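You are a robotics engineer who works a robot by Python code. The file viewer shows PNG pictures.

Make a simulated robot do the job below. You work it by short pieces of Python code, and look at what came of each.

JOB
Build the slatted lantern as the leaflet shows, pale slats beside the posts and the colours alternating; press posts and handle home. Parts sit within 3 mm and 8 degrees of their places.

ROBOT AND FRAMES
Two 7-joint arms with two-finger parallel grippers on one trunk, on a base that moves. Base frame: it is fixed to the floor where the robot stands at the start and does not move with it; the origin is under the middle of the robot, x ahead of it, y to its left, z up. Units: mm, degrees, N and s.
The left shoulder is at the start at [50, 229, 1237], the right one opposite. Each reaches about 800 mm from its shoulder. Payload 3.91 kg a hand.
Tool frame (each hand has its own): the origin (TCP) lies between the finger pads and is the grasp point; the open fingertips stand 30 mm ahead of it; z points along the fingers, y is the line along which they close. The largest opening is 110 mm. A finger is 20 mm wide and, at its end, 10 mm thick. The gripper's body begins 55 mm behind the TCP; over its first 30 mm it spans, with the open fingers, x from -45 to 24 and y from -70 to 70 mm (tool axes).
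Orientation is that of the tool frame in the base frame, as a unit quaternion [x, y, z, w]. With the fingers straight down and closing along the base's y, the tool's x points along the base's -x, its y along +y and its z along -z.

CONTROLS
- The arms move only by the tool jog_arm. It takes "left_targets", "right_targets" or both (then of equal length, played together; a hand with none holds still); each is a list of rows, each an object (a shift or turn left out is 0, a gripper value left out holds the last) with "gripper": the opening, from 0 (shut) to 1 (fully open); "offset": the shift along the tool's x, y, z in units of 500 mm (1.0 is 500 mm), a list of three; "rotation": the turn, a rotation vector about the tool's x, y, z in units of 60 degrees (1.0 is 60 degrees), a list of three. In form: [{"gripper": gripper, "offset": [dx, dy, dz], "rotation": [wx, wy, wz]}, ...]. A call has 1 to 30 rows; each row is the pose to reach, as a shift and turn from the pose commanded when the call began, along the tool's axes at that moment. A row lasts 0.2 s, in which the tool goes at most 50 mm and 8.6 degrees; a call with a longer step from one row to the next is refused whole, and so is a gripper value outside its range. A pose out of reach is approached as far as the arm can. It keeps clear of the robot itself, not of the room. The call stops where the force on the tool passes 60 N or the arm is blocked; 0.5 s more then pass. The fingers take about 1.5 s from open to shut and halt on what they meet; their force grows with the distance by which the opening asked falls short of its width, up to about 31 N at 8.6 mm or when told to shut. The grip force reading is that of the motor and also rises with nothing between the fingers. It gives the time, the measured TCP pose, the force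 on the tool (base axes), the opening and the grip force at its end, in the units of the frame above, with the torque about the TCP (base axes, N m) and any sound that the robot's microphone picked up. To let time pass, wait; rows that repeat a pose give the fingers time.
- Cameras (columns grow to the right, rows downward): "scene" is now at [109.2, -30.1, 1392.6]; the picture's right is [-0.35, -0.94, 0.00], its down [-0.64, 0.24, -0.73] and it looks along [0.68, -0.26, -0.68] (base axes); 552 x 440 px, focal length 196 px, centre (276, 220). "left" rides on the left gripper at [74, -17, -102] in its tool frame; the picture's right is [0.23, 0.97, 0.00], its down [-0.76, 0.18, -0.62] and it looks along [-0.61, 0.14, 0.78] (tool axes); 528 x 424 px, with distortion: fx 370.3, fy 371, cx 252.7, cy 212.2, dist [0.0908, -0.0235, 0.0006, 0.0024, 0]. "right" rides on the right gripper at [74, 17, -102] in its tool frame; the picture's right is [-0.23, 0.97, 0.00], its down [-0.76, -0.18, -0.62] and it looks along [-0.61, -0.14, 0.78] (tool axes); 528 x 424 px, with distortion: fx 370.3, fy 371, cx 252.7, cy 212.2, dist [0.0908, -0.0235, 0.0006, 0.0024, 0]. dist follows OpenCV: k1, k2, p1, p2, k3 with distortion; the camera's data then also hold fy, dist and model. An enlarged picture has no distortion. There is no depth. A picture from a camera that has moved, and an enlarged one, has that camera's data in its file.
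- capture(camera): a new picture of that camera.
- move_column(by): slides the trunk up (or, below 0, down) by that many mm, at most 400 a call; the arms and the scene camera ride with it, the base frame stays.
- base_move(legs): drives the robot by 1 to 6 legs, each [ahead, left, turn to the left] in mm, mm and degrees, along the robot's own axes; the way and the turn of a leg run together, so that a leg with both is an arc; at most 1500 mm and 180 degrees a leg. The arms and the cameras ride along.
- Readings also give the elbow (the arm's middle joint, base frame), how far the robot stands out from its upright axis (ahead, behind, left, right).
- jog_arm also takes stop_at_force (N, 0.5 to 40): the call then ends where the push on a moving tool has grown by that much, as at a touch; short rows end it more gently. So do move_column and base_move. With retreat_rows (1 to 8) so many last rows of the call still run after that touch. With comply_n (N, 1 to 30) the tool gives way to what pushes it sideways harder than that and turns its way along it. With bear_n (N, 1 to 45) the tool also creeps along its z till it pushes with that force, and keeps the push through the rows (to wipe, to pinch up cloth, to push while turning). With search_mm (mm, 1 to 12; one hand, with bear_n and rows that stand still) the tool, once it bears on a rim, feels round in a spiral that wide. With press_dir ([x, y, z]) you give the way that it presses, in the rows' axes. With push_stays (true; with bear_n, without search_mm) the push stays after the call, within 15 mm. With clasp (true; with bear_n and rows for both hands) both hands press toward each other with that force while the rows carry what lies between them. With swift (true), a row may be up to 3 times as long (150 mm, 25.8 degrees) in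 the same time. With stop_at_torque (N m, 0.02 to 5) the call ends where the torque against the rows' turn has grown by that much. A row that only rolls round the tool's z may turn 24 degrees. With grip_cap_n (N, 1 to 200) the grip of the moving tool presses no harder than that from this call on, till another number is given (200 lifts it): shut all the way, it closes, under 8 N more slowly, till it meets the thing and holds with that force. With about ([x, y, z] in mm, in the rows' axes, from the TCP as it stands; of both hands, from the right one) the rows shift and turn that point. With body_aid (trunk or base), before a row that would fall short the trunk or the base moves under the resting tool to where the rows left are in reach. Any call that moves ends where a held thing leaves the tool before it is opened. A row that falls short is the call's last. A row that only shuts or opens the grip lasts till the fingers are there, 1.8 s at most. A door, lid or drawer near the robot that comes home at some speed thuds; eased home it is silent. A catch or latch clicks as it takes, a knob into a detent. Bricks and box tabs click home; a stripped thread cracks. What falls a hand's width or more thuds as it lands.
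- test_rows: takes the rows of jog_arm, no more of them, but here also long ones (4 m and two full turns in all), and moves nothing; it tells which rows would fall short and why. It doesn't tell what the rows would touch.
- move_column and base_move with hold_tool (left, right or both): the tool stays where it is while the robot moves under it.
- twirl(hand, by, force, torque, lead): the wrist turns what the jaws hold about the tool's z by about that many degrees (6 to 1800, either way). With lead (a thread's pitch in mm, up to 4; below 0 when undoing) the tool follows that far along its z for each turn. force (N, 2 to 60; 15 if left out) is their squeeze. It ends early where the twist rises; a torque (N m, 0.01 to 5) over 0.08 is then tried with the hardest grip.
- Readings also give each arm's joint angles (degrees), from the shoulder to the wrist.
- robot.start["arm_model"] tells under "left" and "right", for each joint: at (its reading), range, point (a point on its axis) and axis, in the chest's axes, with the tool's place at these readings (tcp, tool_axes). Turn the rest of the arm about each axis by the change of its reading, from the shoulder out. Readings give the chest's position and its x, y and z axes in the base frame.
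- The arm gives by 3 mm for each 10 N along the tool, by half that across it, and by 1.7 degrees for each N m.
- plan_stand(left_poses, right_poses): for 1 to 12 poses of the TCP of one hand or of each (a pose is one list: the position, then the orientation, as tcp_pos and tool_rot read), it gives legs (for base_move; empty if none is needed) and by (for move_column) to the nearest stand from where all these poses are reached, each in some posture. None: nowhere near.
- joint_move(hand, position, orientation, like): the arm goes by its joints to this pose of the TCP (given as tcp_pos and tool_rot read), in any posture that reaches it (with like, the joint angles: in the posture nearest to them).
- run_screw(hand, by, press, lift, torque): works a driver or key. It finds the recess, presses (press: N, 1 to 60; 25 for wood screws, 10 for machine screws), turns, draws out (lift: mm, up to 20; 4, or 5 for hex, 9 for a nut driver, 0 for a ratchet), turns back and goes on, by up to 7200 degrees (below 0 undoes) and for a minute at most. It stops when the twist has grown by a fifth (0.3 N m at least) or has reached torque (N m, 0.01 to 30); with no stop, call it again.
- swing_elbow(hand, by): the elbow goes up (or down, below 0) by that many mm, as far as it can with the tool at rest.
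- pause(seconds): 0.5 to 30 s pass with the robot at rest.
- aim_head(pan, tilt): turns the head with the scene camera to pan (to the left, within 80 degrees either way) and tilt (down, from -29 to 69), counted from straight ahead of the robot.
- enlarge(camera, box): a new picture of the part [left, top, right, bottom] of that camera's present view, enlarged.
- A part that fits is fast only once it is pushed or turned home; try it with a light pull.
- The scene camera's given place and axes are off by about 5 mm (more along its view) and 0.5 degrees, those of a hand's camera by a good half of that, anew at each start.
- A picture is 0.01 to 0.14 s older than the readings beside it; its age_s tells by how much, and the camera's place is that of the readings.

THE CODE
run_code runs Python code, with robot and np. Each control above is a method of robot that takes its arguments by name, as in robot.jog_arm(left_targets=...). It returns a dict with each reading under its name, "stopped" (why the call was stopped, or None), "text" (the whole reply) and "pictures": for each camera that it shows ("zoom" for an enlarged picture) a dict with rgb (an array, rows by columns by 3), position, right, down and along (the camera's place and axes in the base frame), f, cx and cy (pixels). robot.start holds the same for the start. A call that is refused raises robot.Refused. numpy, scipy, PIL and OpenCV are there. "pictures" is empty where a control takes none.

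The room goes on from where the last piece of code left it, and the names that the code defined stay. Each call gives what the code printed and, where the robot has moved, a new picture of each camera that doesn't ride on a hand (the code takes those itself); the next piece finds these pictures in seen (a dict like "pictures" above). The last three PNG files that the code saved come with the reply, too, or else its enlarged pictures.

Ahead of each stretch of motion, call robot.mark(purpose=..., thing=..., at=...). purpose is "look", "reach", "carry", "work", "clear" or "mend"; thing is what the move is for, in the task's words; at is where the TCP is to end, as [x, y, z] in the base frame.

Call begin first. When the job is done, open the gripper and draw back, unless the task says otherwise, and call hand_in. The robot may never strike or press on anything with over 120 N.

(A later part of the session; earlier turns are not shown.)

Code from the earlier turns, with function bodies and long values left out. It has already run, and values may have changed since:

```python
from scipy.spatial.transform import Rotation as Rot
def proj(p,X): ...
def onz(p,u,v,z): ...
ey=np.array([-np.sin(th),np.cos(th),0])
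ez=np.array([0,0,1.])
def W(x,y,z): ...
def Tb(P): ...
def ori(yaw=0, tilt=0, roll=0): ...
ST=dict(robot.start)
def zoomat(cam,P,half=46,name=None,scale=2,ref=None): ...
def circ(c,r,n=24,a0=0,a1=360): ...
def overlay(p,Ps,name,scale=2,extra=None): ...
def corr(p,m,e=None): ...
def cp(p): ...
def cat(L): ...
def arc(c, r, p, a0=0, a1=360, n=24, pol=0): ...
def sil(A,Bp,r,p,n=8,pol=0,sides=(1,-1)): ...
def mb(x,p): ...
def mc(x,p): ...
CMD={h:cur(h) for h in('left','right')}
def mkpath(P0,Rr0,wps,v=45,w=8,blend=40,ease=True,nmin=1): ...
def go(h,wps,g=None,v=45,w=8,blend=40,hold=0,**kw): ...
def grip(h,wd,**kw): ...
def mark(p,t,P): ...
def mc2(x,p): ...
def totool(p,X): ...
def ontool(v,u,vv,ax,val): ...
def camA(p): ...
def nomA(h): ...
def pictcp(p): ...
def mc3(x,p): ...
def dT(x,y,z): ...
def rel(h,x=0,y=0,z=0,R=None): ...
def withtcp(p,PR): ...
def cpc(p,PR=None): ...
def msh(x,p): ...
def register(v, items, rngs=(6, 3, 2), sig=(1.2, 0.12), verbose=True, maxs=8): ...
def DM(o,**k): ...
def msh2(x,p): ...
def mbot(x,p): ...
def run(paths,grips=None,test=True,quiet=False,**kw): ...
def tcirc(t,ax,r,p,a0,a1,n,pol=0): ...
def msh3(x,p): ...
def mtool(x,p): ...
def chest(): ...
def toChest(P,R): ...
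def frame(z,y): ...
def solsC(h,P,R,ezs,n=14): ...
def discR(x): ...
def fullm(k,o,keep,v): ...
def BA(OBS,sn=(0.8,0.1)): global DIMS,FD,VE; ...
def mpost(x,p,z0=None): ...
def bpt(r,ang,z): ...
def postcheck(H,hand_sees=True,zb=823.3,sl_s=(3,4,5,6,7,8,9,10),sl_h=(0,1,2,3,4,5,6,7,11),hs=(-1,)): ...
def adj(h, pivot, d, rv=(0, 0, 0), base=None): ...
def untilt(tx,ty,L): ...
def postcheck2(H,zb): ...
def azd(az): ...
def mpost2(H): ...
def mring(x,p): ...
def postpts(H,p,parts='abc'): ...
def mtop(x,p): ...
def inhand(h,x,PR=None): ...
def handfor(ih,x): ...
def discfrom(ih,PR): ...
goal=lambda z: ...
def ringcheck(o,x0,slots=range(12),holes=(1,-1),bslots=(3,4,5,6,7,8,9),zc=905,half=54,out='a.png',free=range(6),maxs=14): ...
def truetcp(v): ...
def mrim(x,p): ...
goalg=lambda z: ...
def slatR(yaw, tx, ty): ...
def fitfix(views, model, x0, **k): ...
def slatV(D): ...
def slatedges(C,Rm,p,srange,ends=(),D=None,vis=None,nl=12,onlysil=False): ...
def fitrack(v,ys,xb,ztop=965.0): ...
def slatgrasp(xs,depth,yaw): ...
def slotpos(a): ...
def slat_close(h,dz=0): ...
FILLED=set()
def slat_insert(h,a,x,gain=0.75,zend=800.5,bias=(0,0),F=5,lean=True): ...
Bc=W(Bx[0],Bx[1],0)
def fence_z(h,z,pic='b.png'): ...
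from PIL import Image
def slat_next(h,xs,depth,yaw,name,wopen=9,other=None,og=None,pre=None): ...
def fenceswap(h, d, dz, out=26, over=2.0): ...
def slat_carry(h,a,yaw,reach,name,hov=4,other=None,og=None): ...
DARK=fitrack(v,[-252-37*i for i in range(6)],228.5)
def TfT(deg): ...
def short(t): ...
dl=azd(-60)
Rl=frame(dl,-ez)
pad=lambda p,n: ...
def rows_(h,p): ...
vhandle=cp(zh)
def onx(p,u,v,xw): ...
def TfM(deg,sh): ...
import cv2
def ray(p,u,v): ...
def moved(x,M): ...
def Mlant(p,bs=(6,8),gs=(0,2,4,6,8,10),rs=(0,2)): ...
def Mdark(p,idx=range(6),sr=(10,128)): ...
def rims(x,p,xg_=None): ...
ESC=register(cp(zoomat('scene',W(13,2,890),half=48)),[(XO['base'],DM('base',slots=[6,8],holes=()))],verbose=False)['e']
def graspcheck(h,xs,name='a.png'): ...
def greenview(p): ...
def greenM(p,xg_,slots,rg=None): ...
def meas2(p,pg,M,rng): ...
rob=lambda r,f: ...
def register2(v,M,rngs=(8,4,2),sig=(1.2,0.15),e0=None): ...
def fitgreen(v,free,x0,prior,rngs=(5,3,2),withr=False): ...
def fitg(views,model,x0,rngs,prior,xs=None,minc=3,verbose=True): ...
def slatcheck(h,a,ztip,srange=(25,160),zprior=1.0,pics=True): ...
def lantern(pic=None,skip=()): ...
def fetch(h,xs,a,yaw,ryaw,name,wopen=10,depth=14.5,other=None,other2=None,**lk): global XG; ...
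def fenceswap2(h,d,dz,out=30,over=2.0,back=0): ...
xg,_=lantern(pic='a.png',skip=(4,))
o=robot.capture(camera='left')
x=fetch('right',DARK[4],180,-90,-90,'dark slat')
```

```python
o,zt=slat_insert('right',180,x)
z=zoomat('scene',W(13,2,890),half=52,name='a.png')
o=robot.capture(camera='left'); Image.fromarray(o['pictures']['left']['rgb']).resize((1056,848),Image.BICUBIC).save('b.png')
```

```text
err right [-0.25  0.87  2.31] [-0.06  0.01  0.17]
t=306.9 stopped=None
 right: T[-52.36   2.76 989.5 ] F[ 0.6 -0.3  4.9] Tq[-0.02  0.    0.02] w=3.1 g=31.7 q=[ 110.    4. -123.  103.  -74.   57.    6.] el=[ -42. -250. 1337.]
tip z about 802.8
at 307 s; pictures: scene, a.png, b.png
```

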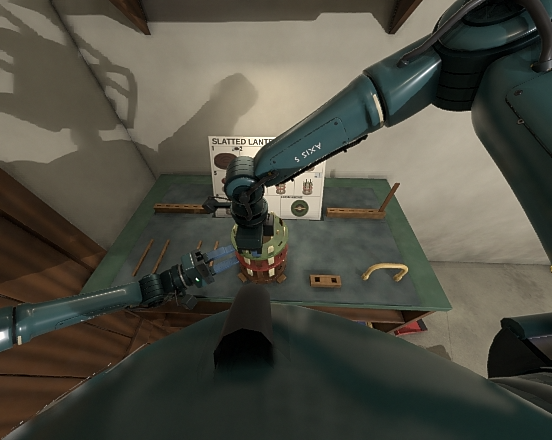

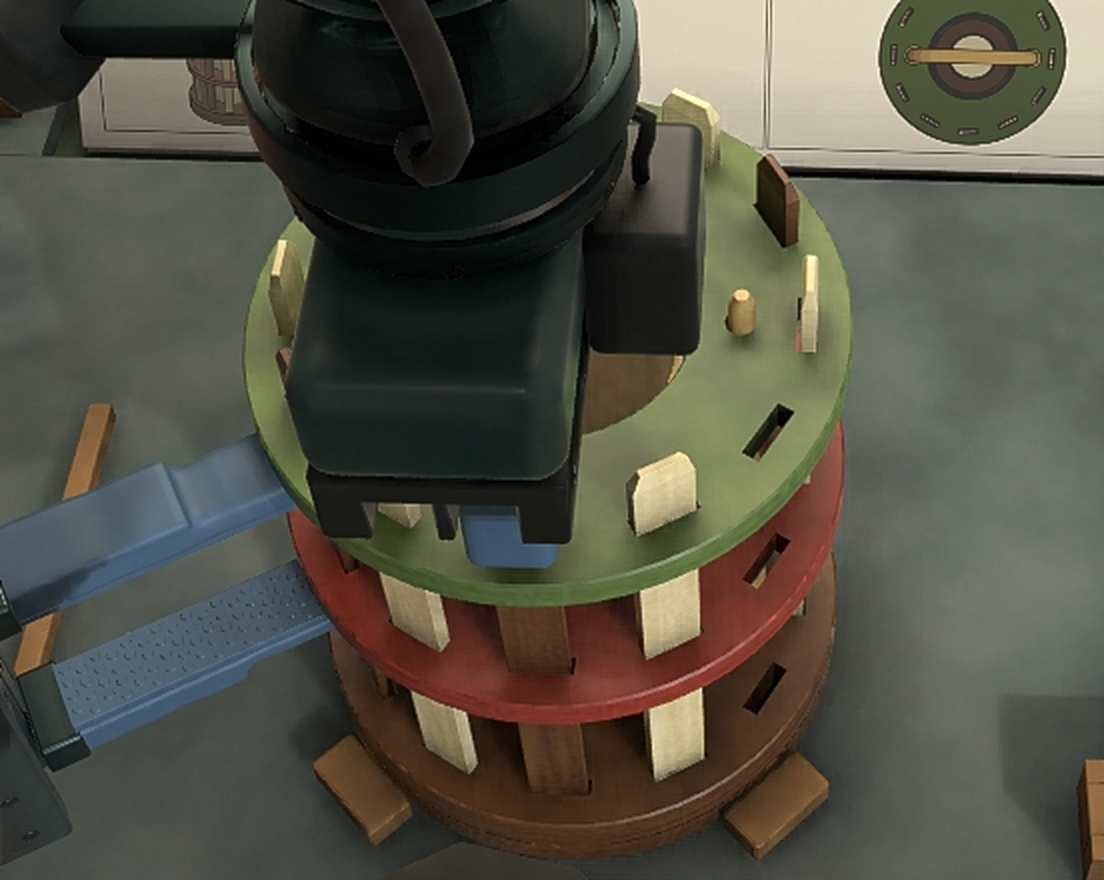

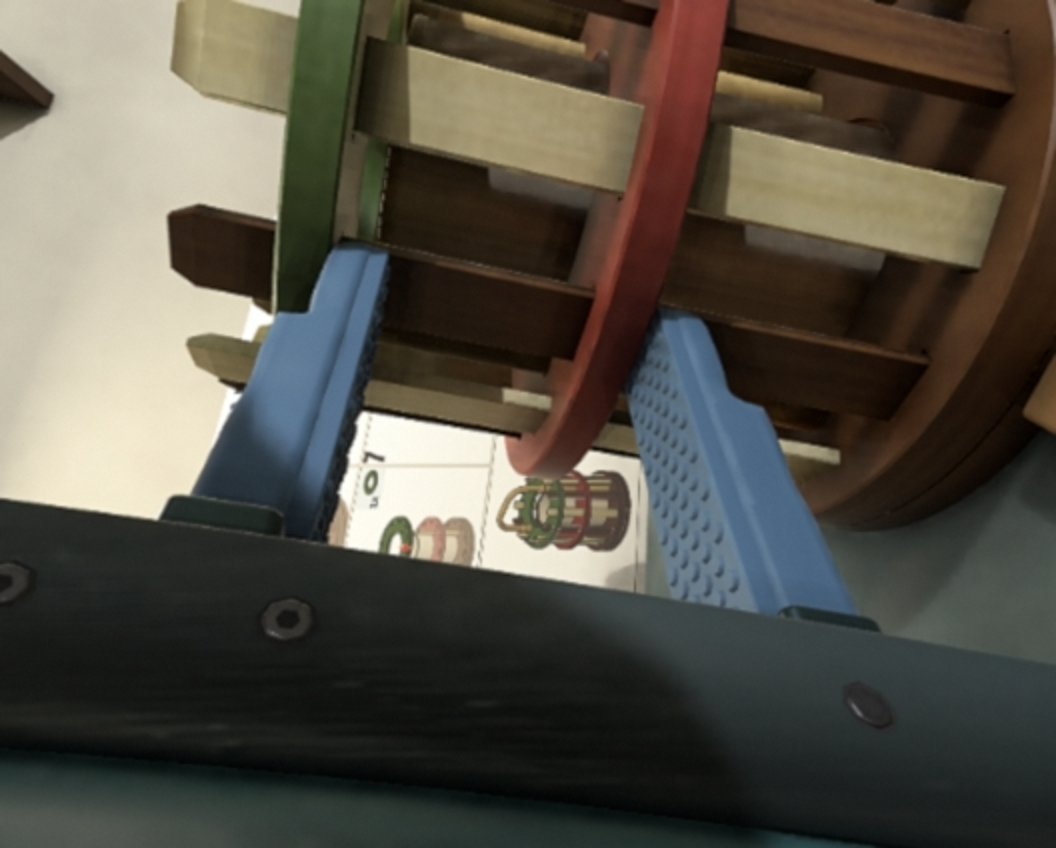

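```python
FILLED.add(6)
x=fetch('right',DARK[5],240,-30,-90,'dark slat')
```

```text
err right [1.46 1.64 1.92] [-0.24  0.1   0.28]
t=311.5 stopped=None
 right: T[ 227.5  -435.72  982.4 ] F[ 0.  -0.3  0.4] Tq[-0.03 -0.02  0.  ] w=19.6 g=0.0 q=[  92.   41. -118.   40.  -68.   75.  -86.] el=[ -64. -440. 1243.]
[ 222.24 -436.94  964.05   -0.44   -2.85    1.93] sd [0.11 0.4  0.65 0.19 0.17 0.48] n 72 inl 69 med 0.17
hand [ 226.05 -437.36  980.48]
green [  0.02   0.38 953.42   0.05  -0.02   0.16] 111 / 134
w 2.9 g 30.4 F [-1.3, 0.2, 0.3]
 err right [ 1.04 -0.82  2.7 ] [-0.11  0.04 -0.36]
t=316.3 stopped=None
 right: T[ -18.52  -56.06 1147.4 ] F[0.  0.1 0.5] Tq[-0.02 -0.03  0.01] w=2.9 g=31.0 q=[ 120.   22. -107.  105.  -64.   80.  -65.] el=[ -66. -351. 1383.]
reg n 97 51 scene [ 0.    0.27  0.2   0.05 -0.05 -0.12] hand [-0.45  1.76  1.01 -0.16 -0.02  0.04]
[-18.95 -56.84 957.24 239.57  -0.09   0.49] sd [0.09 0.06 0.22 0.1  0.17 0.12] n 121 inl 115 med 0.22
tip: radial 1.07 tangential 1.34 height 4.04 | lean/170: radial -0.38 tangential -0.32 | yaw -0.18
at 316 s; pictures: scene, c.png, a.png, b.png
```

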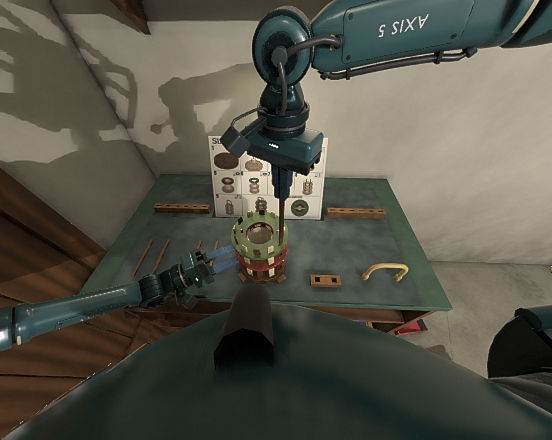

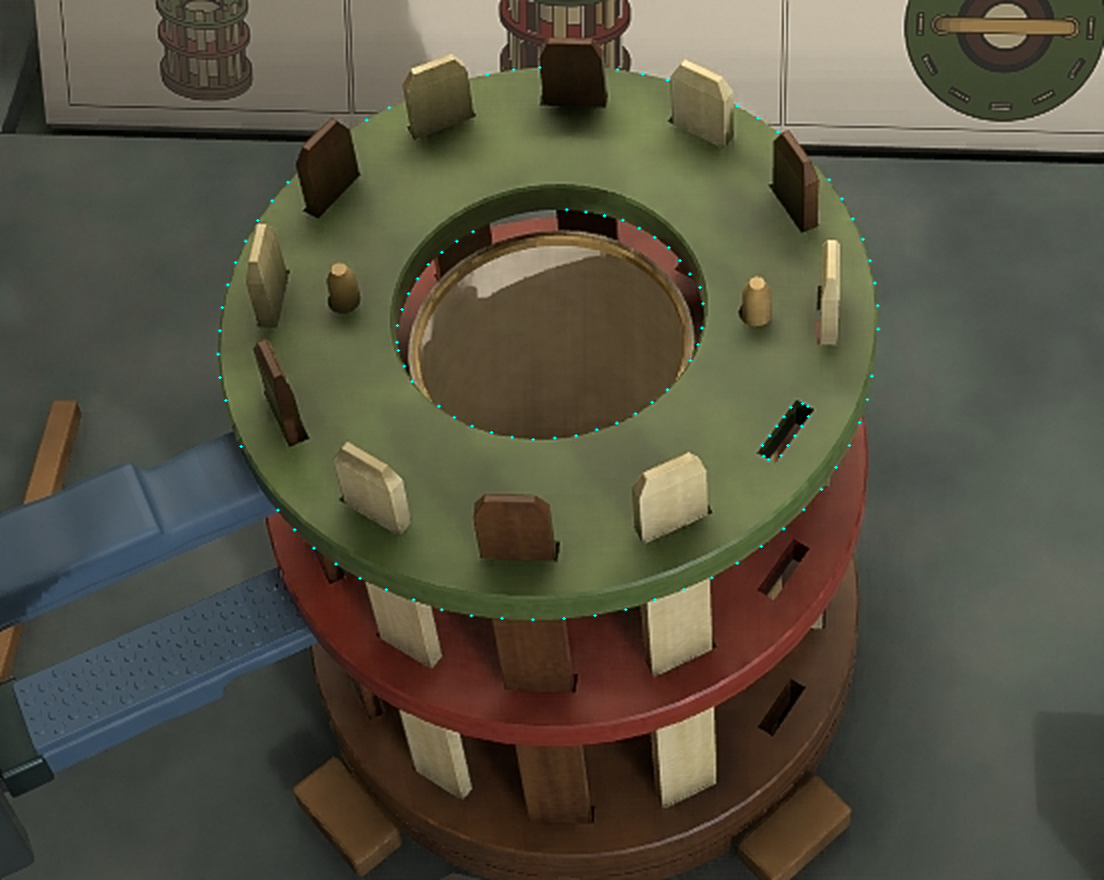

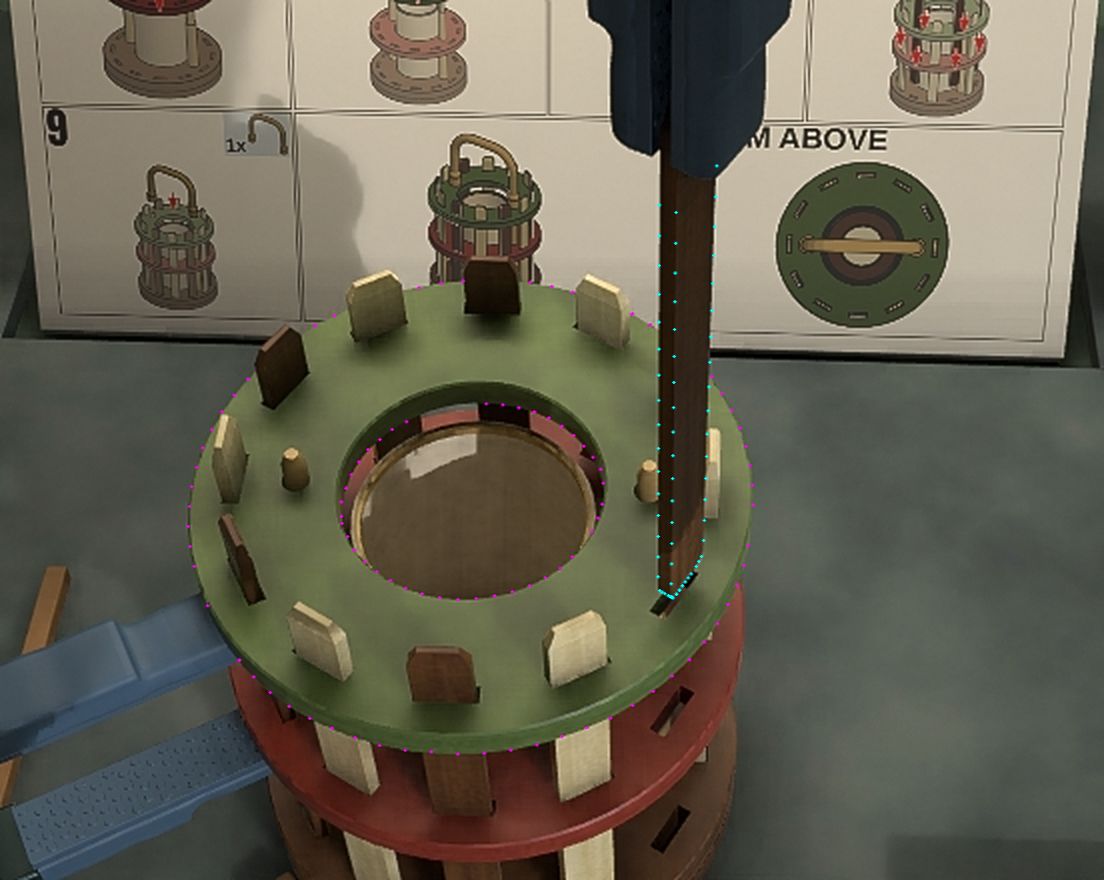

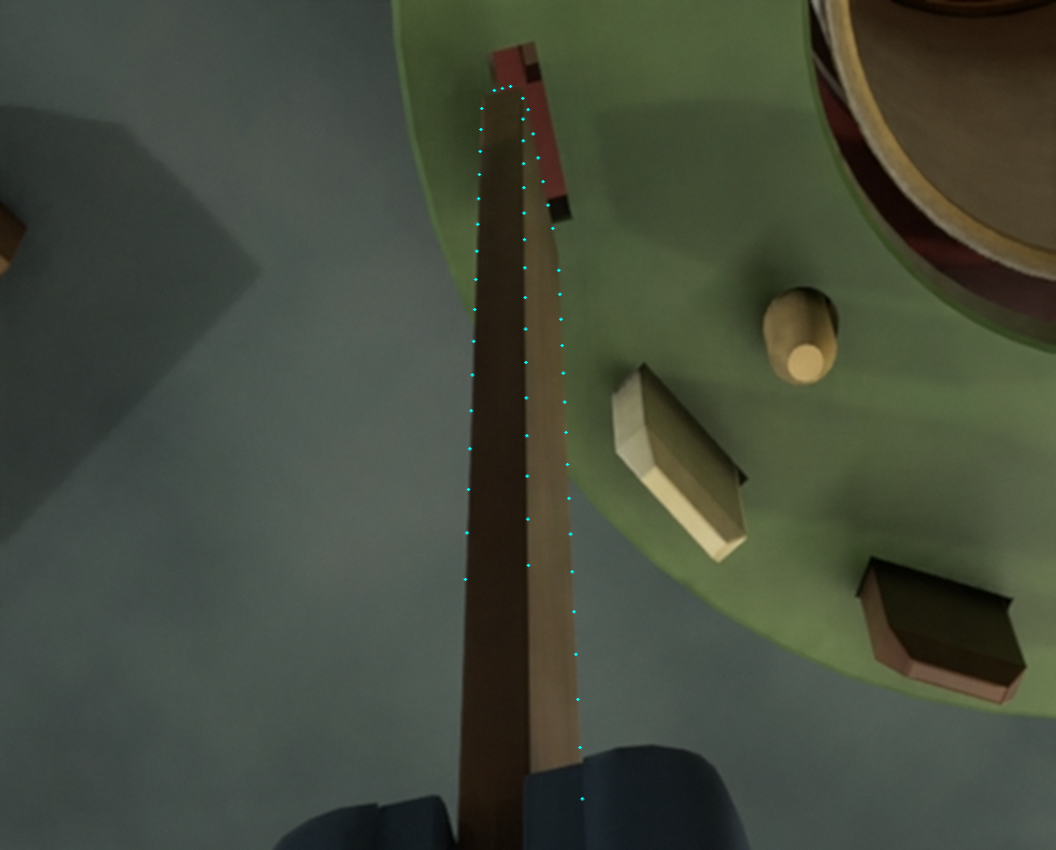

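```python
vhandle2=corr(cp(zoomat('scene',W(-35,-368,840),half=36,name='b.png')),ESC)
o,zt=slat_insert('right',240,x)
z=zoomat('scene',W(13,2,890),half=52,name='a.png')
```

```text
t=324.8 stopped=stopped in row 23 (right hand): the force on the tool changed by as much as was asked; the commanded pose now lies on the row's line, as far along as the tool got
 right: T[-19.14 -53.52 991.7 ] F[ 0.1 -0.4  0.4] Tq[-0.06  0.    0.01] w=2.9 g=30.9 q=[ 105.   18. -119.  107.  -82.   63.  -59.] el=[ -37. -323. 1315.]
tip z about 804.2
at 325 s; pictures: scene, b.png, a.png
```

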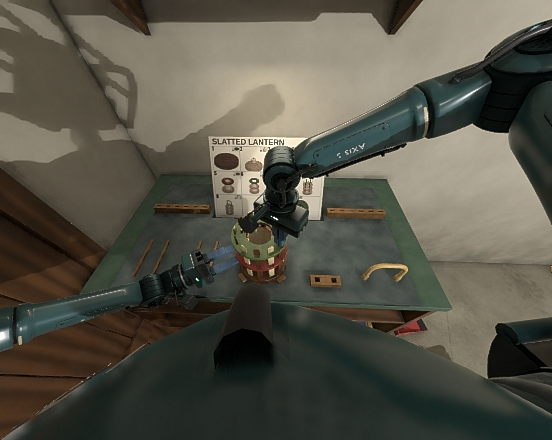

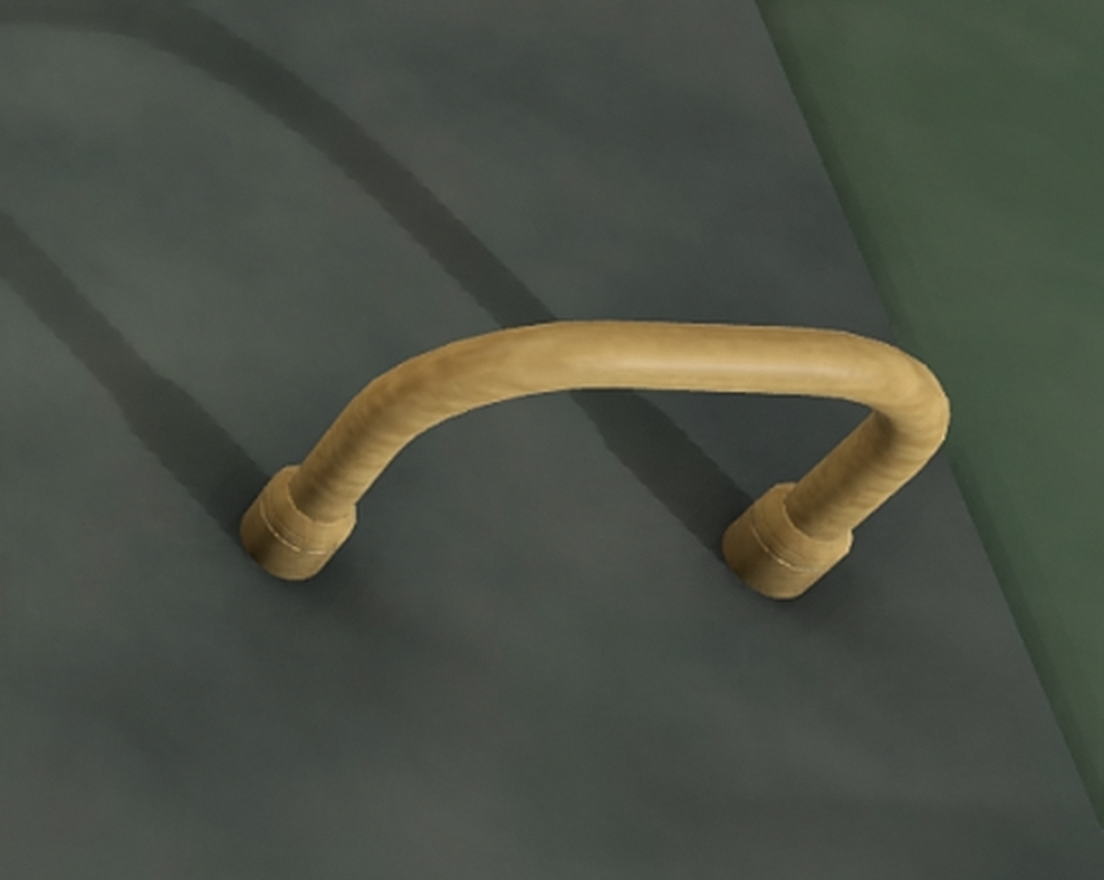

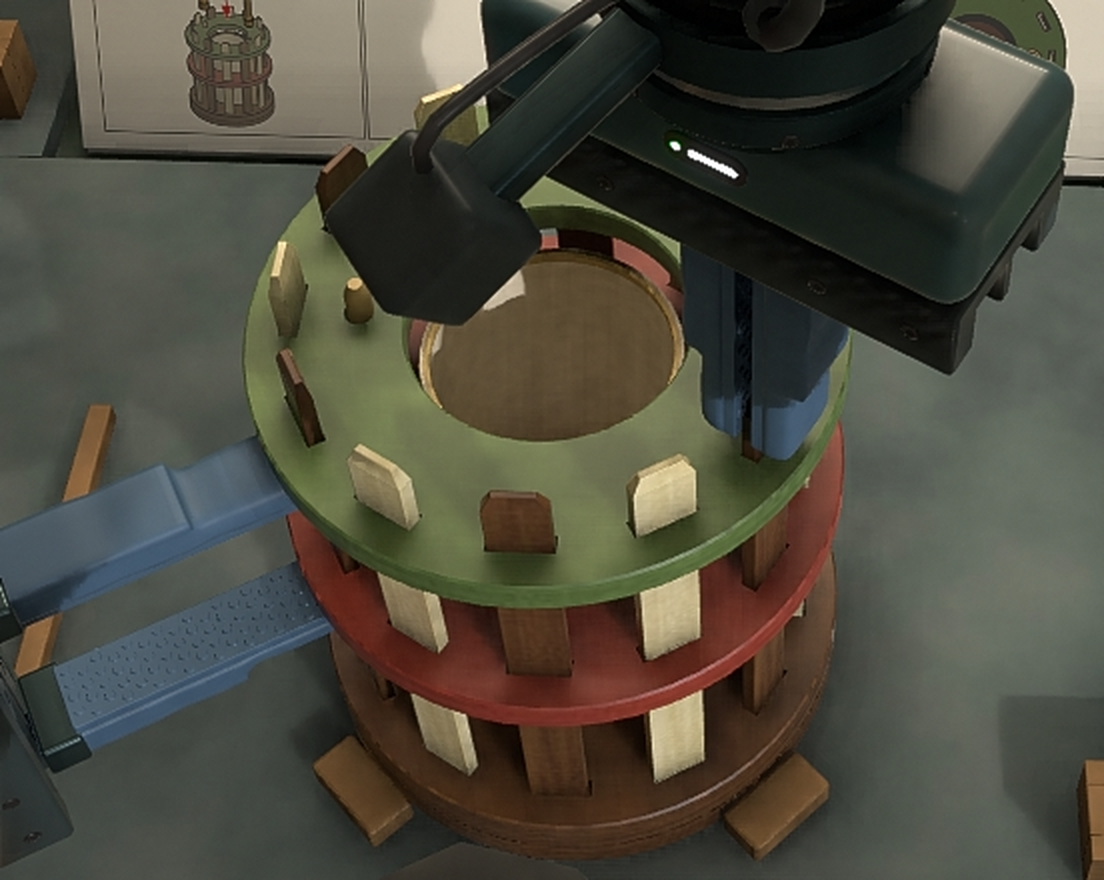

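```python
FILLED.add(8)
def tubesil(X,T,r,p):
    d=np.array(p['position'])-X; d-=T*(d*T).sum(1)[:,None]; D=np.linalg.norm(d,axis=1)[:,None]; d=d/D; N=np.cross(T,d); s=r/D; c=np.sqrt(1-s*s); out=[]
    for sg in (1,-1):
        n=sg*N*c+d*s; out.append((X+r*n,T,n,np.full(len(X),-1.)))
    return cat(out)
def handleM(C,Rm,D,p,parts=('bar','bend','leg','sock','foot'),skipy=None):
    # C: middle between the feet's undersides; Rm columns: normal of the bow's plane, along the bar, up. D: s,H,rc,rt,rs,hs
    s,H,rc_,rt,rs,hs=D; L=[]; n_,u,w=Rm.T
    def add(Y,Z,TY,TZ,r): L.append(tubesil(C+np.outer(Y,u)+np.outer(Z,w),np.outer(TY,u)+np.outer(TZ,w),r,p))
    if 'bar' in parts:
        t=np.linspace(-1,1,8); t=t if skipy is None else t[np.abs(t)>skipy]
        if len(t): add(t*(s/2-rc_),0*t+H,0*t+1,0*t,rt)
    for sg in (1,-1):
        if 'bend' in parts:
            a=np.radians(np.linspace(8,82,7)); add(sg*(s/2-rc_+rc_*np.cos(a)),H-rc_+rc_*np.sin(a),-sg*np.sin(a),np.cos(a),rt)
        if 'leg' in parts:
            Z=np.linspace(hs+12,H-rc_,7); add(0*Z+sg*s/2,Z,0*Z,0*Z+1,rt)
        if 'sock' in parts:
            Z=np.linspace(2,hs-2,6); add(0*Z+sg*s/2,Z,0*Z,0*Z+1,rs)
        if 'foot' in parts:
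            c=C+sg*s/2*u; d=Rm.T@(np.array(p['position'])-c); b=np.degrees(np.arctan2(d[1],d[0]))
            for z_,a0,a1,n in ((0,-70,70,9),(hs,95,118,3),(hs,242,265,3)):
                P,T,N=circ([0,0,z_],rs,n,b+a0,b+a1); L.append((P@Rm.T+c,T@Rm.T,N@Rm.T,np.full(n,-1.)))
    return cat(L)
def hR(yaw,lx=0,ly=0):
    # yaw of the plane's normal from x'; lx,ly: turns about x', y' in degrees
    return Rot.from_rotvec(np.radians(dT(lx,ly,0))).as_matrix()@np.array([azd(yaw),azd(yaw+90),ez]).T
def hm(x,p): return handleM(W(x[0],x[1],793.6),hR(x[2],0,x[3]),x[4:],p)
for v,uvs in ((vhandle,[(290,530),(735,545)]),(vhandle2,[(285,540),(770,558)])):
    print([Tb(onz(v,u/2,w/2,793.6)).round(1) for u,w in uvs])
x0=np.array([-35,-368,0,0,98,80,28,6,8.5,18])
overlay(vhandle2,[hm(x0,vhandle2)[0]],'a.png')
```

```text
[array([ -32.5, -320.4,  793.6]), array([ -32.8, -418.6,  793.6])]
[array([ -31.3, -320.2,  793.6]), array([ -31.5, -418.5,  793.6])]
at 325 s; pictures: a.png
```

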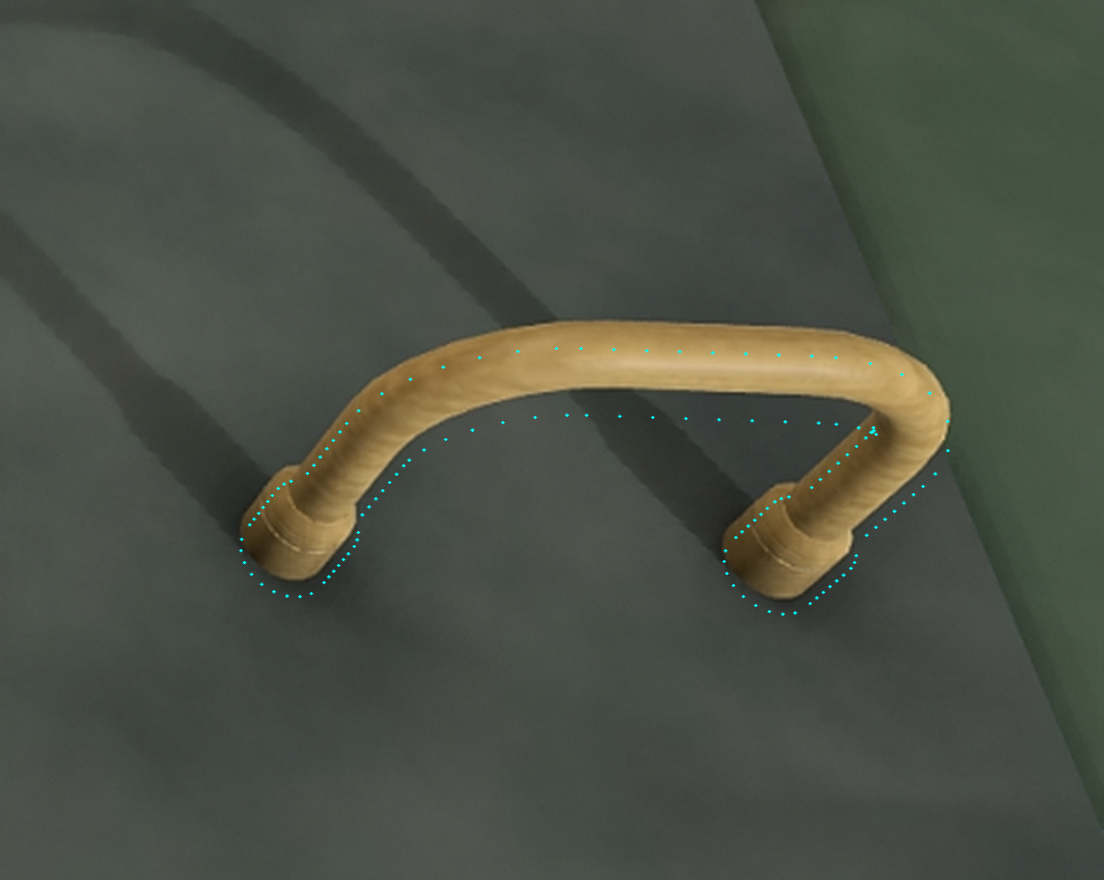

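```python
x0=np.array([-31.8,-368.5,0,0,98,82,28,6,8.5,18])
def yellowview(p):
    f=cv2.GaussianBlur(p['rgb'].astype(np.float32),(0,0),0.7); g=(f[...,0]-0.3*f[...,1]-0.7*f[...,2])*1.5
    q=dict(p); q['_f']=np.dstack([g,g,g])/1.7; return q
Y1,Y2=yellowview(vhandle),yellowview(vhandle2)
for vv in ([Y1],[Y2],[Y1,Y2]):
    XH=fitg(vv,hm,x0,(10,5,3,2),[5,5,3,0.1,0.5,10,10,2,2,5])
overlay(vhandle2,[hm(XH,vhandle2)[0]],'a.png')
print(XH)
```

```text
[ -32.84 -369.02   -0.28    0.01   98.03   84.12   32.4     5.99    8.51   16.8 ] sd [0.06 0.08 0.05 0.05 0.11 0.18 0.3  0.02 0.04 0.31] n 126 inl 125 med 0.11
[ -31.47 -368.84   -0.13    0.02   98.05   84.21   32.4     5.96    8.49   16.9 ] sd [0.06 0.07 0.05 0.05 0.1  0.19 0.29 0.02 0.04 0.32] n 126 inl 125 med 0.12
[ -31.54 -368.79   -0.11    0.03   98.02   84.27   32.41    5.96    8.48   17.25] sd [0.06 0.07 0.05 0.05 0.09 0.18 0.29 0.02 0.04 0.32] n 190 inl 132 med 0.23
[ -31.54 -368.79   -0.11    0.03   98.02   84.27   32.41    5.96    8.48   17.25]
at 325 s; pictures: a.png
```

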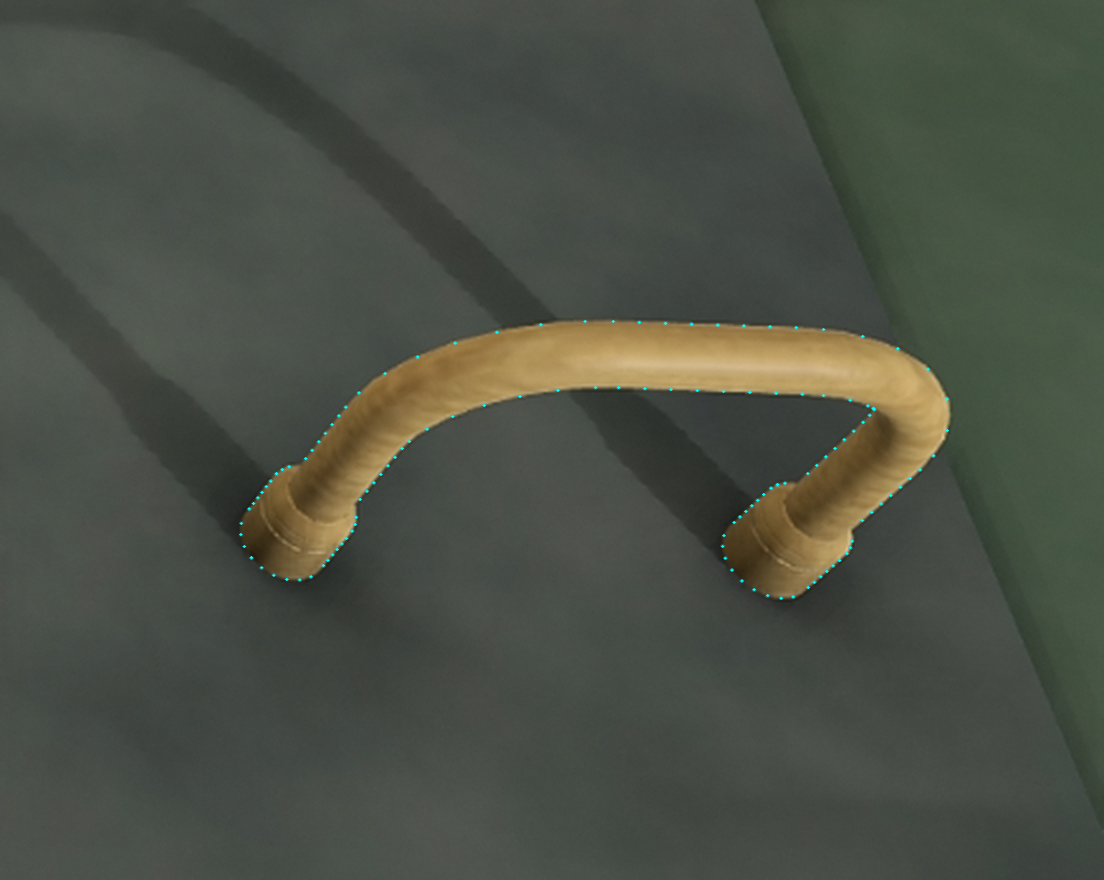

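```python
XH[:3]=[-32.4,-369.0,-0.2]; XH[3]=0; HD=[98.0,84.2,32.4,5.97,8.5,17.0]
pL=robot.capture(camera='left')['pictures']['left']; pL['cam']='left'
tips=[Bc+ey*49+ez*965,Bc-ey*49+ez*965]
for rr,zz in [(170,1000),(200,1010),(200,1030),(230,1020)]:
    q=withtcp(pL,(Bc-rr*dl+ez*zz,Rl)); print(rr,zz,Tb(q['position']).round(),proj(q,tips).round().tolist())
    fx=[(Bc-rr*dl+ez*zz)+Rl.apply([a,s*55,30]) for s in(-1,1) for a in (10,-10)]; print('   fingertips',proj(q,fx).round().tolist())
Ph=W(XH[0],XH[1],793.6+84.2+8); Rh=ori(-90+XH[2])
PR,RR=CMD['right']; PL,RL=CMD['left']
pr=mkpath(PR,RR,[(W(*Tb(PR)[:2],1034),RR,24),(W(-30,-200,1030),ori(-62)),(Ph+ez*70,Rh),(Ph,Rh,20)],blend=22)
pl=mkpath(PL,RL,[(PL-10*dl-ez*1.0,RL,10),(PL-45*dl-ez*1.0,RL,25),(Bc-200*dl+ez*1020,RL,35)],blend=14)
n=max(len(pl),len(pr)); print(len(pl),len(pr))
print(robot.test_rows(left_targets=rows_('left',pad(pl,n)),right_targets=rows_('right',pad(pr,n)))['text'])
print([np.round(Tb(p[0])).tolist() for p in pr])
```

```text
170 1000 [-186.  200. 1017.] [[296.0, 123.0], [306.0, 11.0]]
   fingertips [[111.0, 101.0], [112.0, 149.0], [391.0, 160.0], [370.0, 199.0]]
200 1010 [-201.  226. 1027.] [[306.0, 107.0], [314.0, 6.0]]
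   fingertips [[111.0, 101.0], [112.0, 149.0], [391.0, 160.0], [370.0, 199.0]]
200 1030 [-201.  226. 1047.] [[332.0, 113.0], [337.0, 12.0]]
   fingertips [[111.0, 101.0], [112.0, 149.0], [391.0, 160.0], [370.0, 199.0]]
230 1020 [-216.  252. 1037.] [[314.0, 94.0], [321.0, 2.0]]
   fingertips [[111.0, 101.0], [112.0, 149.0], [391.0, 160.0], [370.0, 199.0]]
8 15
every row is in reach
[[-20.0, -54.0, 1004.0], [-20.0, -58.0, 1026.0], [-22.0, -79.0, 1033.0], [-24.0, -113.0, 1032.0], [-26.0, -148.0, 1031.0], [-29.0, -184.0, 1030.0], [-30.0, -220.0, 1021.0], [-31.0, -260.0, 1004.0], [-31.0, -299.0, 987.0], [-32.0, -338.0, 969.0], [-32.0, -363.0, 954.0], [-32.0, -369.0, 933.0], [-32.0, -369.0, 913.0], [-32.0, -369.0, 894.0], [-32.0, -369.0, 886.0]]
at 325 s; pictures: scene
```

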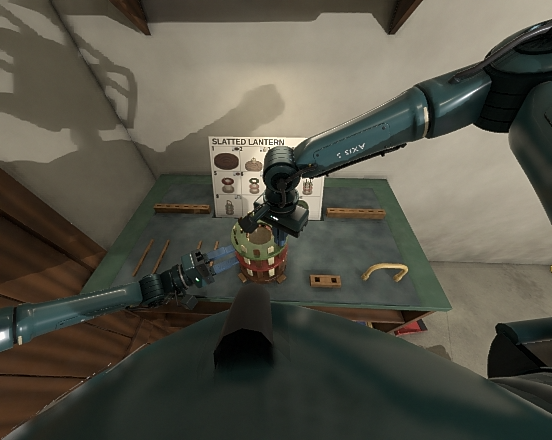

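```python
Lrest=(W(-75,147,1008),frame(azd(-70),-ez))
q=withtcp(pL,Lrest); print(proj(q,tips).round().tolist())
pl=mkpath(PL,RL,[(PL-10*dl-ez*1.0,RL,10),(PL-42*dl-ez*1.0,RL,22),(*Lrest,28)],blend=12)
print([np.round([np.linalg.norm((p[0]-Bc)[:2]),p[0][2]]).tolist() for p in pl])
mark('clear','dark slat',PR+ez*40)
grip('right',10,quiet=True)
mark('reach','handle',Ph)
o=run({'left':pl,'right':pr},{'right':[10,10,10,36],'left':[52]*4+[110]})
z=zoomat('right',W(XH[0],XH[1],850),half=200,name='a.png'); zr=z
xg,_=lantern(pic='b.png')
zl=zoomat('left',Bc+ez*962,half=120,name='c.png')
```

```text
[[297.0, 163.0], [299.0, 70.0]]
[[105.0, 905.0], [119.0, 905.0], [138.0, 907.0], [148.0, 924.0], [154.0, 949.0], [161.0, 973.0], [168.0, 997.0], [171.0, 1008.0]]
 err left [-1.91  1.43 -0.1 ] [0.08 0.01 0.19]
 err right [-2.4  -0.17  0.9 ] [0.09 0.08 0.18]
t=328.7 stopped=None
 left: T[ -76.91  148.43 1007.9 ] F[-0.2  0.3  0.5] Tq[-0.02  0.01 -0.02] w=109.7 g=0.1 q=[  62.   71. -105.  110. -162.  -44.  -54.] el=[-340.  467. 1187.]
 right: T[ -34.8  -369.17  886.7 ] F[-0.1  0.1  0. ] Tq[ 0.03  0.   -0.01] w=35.7 g=0.1 q=[  90.   75. -125.  116. -107.   60.  -36.] el=[-201. -565. 1234.]
green [ -0.07   0.51 953.46   0.05  -0.07   0.19] 100 / 120
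at 329 s; pictures: scene, a.png, b.png, c.png
```

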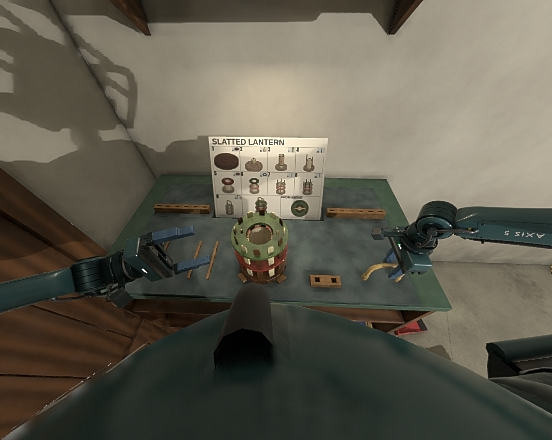

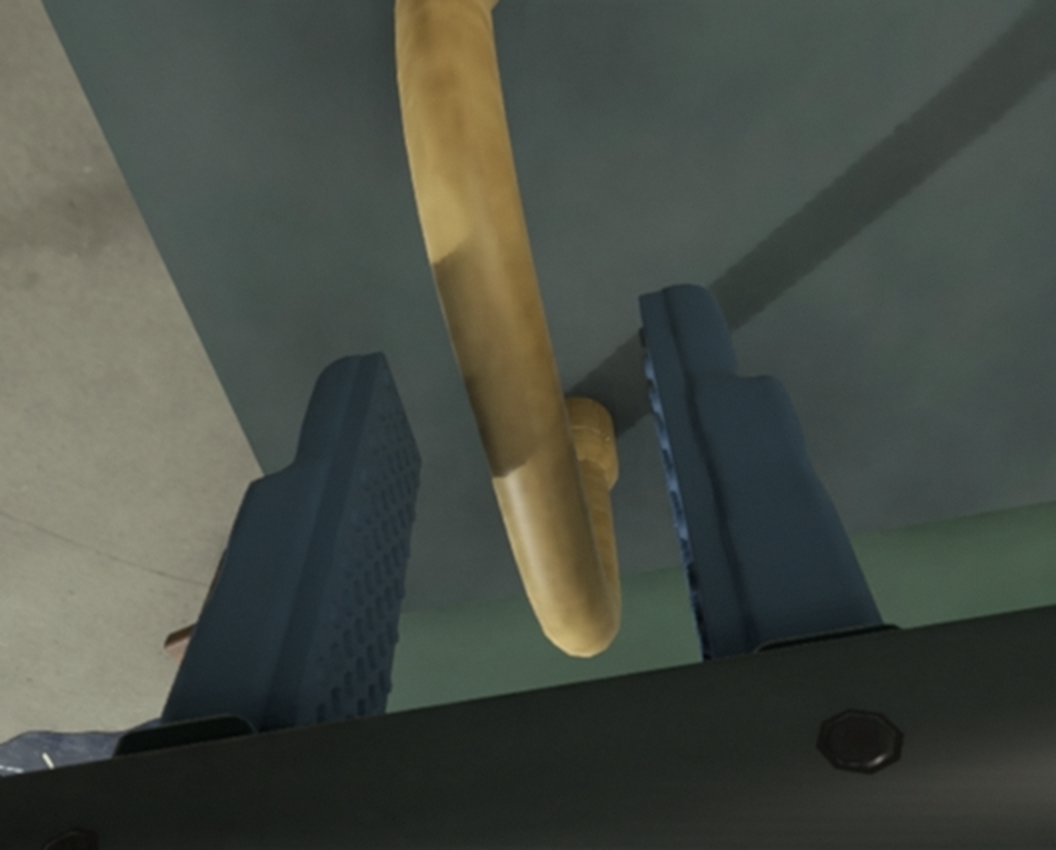

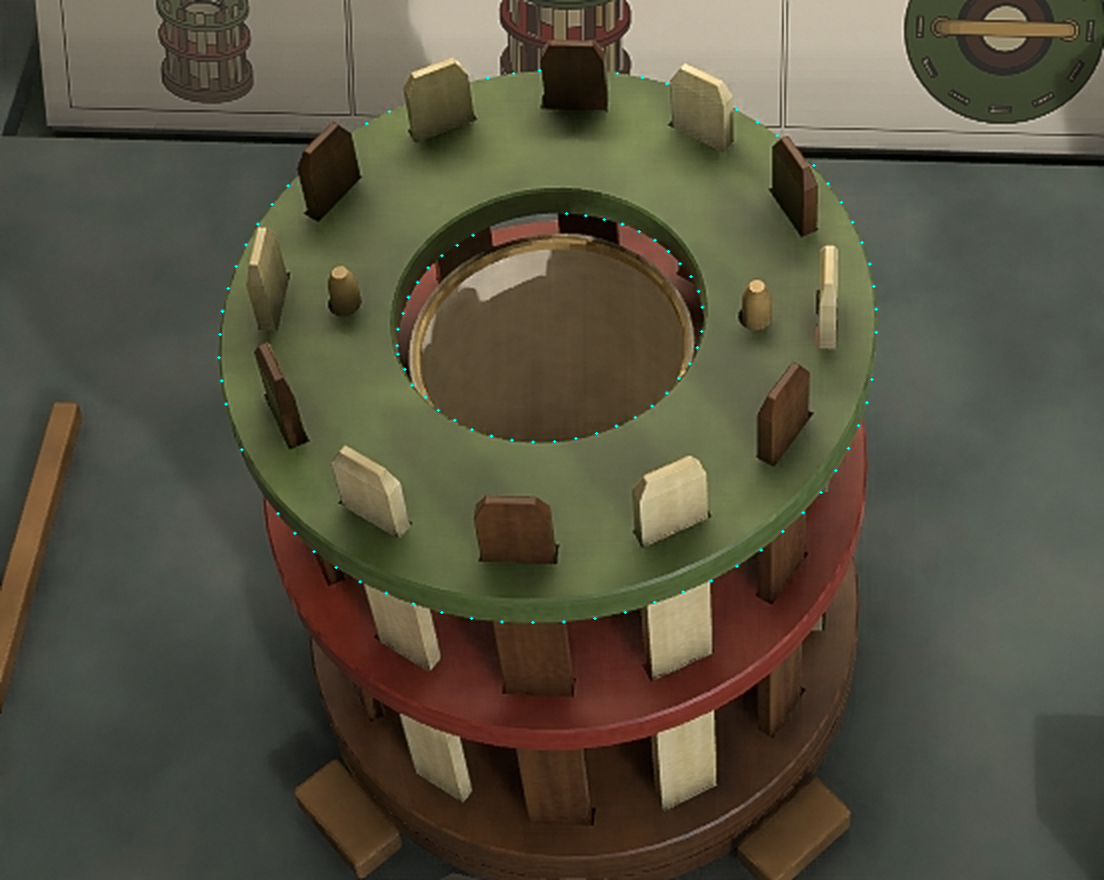

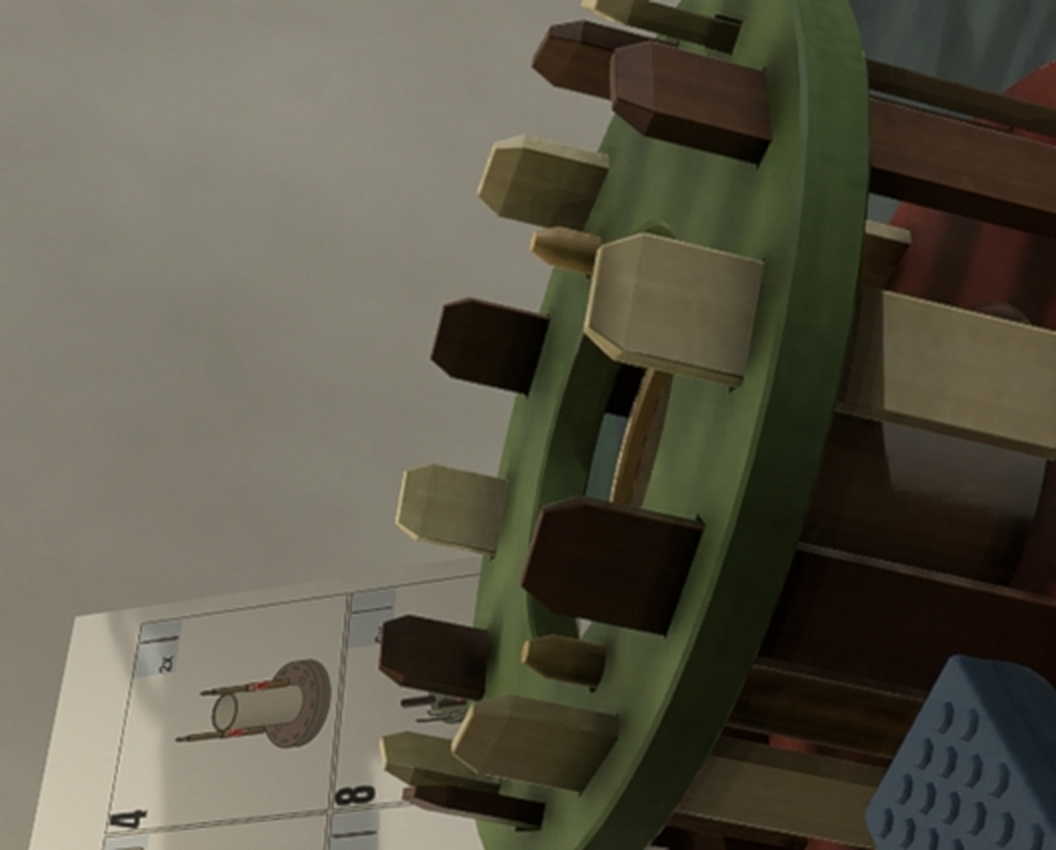

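```python
XG=np.r_[xg[:2],953.2,xg[3],0,0]
vr=cpc(zr); Yr=yellowview(vr)
hm2=lambda x,p:handleM(W(*x[:3]),hR(x[3],x[4],x[5]),HD,p)
x0=np.array([XH[0],XH[1],793.6,XH[2],0,0])
xh=fitg([Yr],hm2,x0,(20,8,3,2),[3,3,2,1,0.15,0.15]); overlay(vr,[hm2(xh,vr)[0]],'a.png')
print('handle minus hand (bookkeeping):',xh[:3]+[0,0,84.2]-Tb(CMD['right'][0]))
# post tips
def postM(c,p):
    # c: middle of the tip's top face
    Z=np.linspace(-10,-6.5,4); A=tubesil(c+np.outer(Z,ez),np.tile(ez,(4,1)),PD[0],p)
    P,T,N=circ(c,PD[1],12); return cat([(*A[:3],np.zeros(8)),(P,T,N,np.zeros(12))])
PD=[3.5,2.1]
zs=cp(zoomat('scene',W(13,2,955),half=30)); vs=register2(zs,greenM(zs,XG,[]),e0=ESC,rngs=(5,3,2)); print(vs['e'],vs['m'][2].sum())
zl0=cpc(zoomat('left',Bc+ez*950,half=150)); vl0=register2(zl0,greenM(zl0,XG,[]),rngs=(14,6,3,2),sig=(2,0.25)); print(vl0['e'],vl0['m'][2].sum()); EL=vl0['e']
vl=corr(cpc(zoomat('left',Bc+ez*962,half=90)),EL)
TP=[]
for s in (1,-1):
    x0=np.array([XG[0],XG[1]+s*49,965.2]); TP.append(fitg([vs,vl],lambda x,p:postM(W(*x),p),x0,(6,3,2),[2,2,1]))
overlay(vs,[postM(W(*t),vs)[0] for t in TP]+[vs['m'][0][vs['m'][2]]],'b.png'); overlay(vl,[postM(W(*t),vl)[0] for t in TP]+[greenM(vl,XG,[])[0]],'c.png')
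print(TP[0]-TP[1],(TP[0]+TP[1])/2,XG)
```

```text
[ -31.29 -368.18  792.57   -0.15    0.01   -0.05] sd [0.08 0.19 0.3  0.05 0.1  0.06] n 54 inl 54 med 0.14
handle minus hand (bookkeeping): [ 1.11  0.82 -9.03]
[-0.01  0.7   0.57  0.1  -0.06 -0.11] 83
[-0.03  0.01 -1.64  0.02  0.05  0.01] 51
[ 13.7  50.3 965.2] sd [0.07 0.05 0.05] n 38 inl 28 med 0.32
[ 12.48 -47.65 965.28] sd [0.08 0.06 0.07] n 36 inl 23 med 0.63
[ 1.23 97.95 -0.08] [ 13.09   1.33 965.24] [ 13.56   1.83 953.2   -0.25   0.     0.  ]
at 329 s; pictures: a.png, b.png, c.png
```

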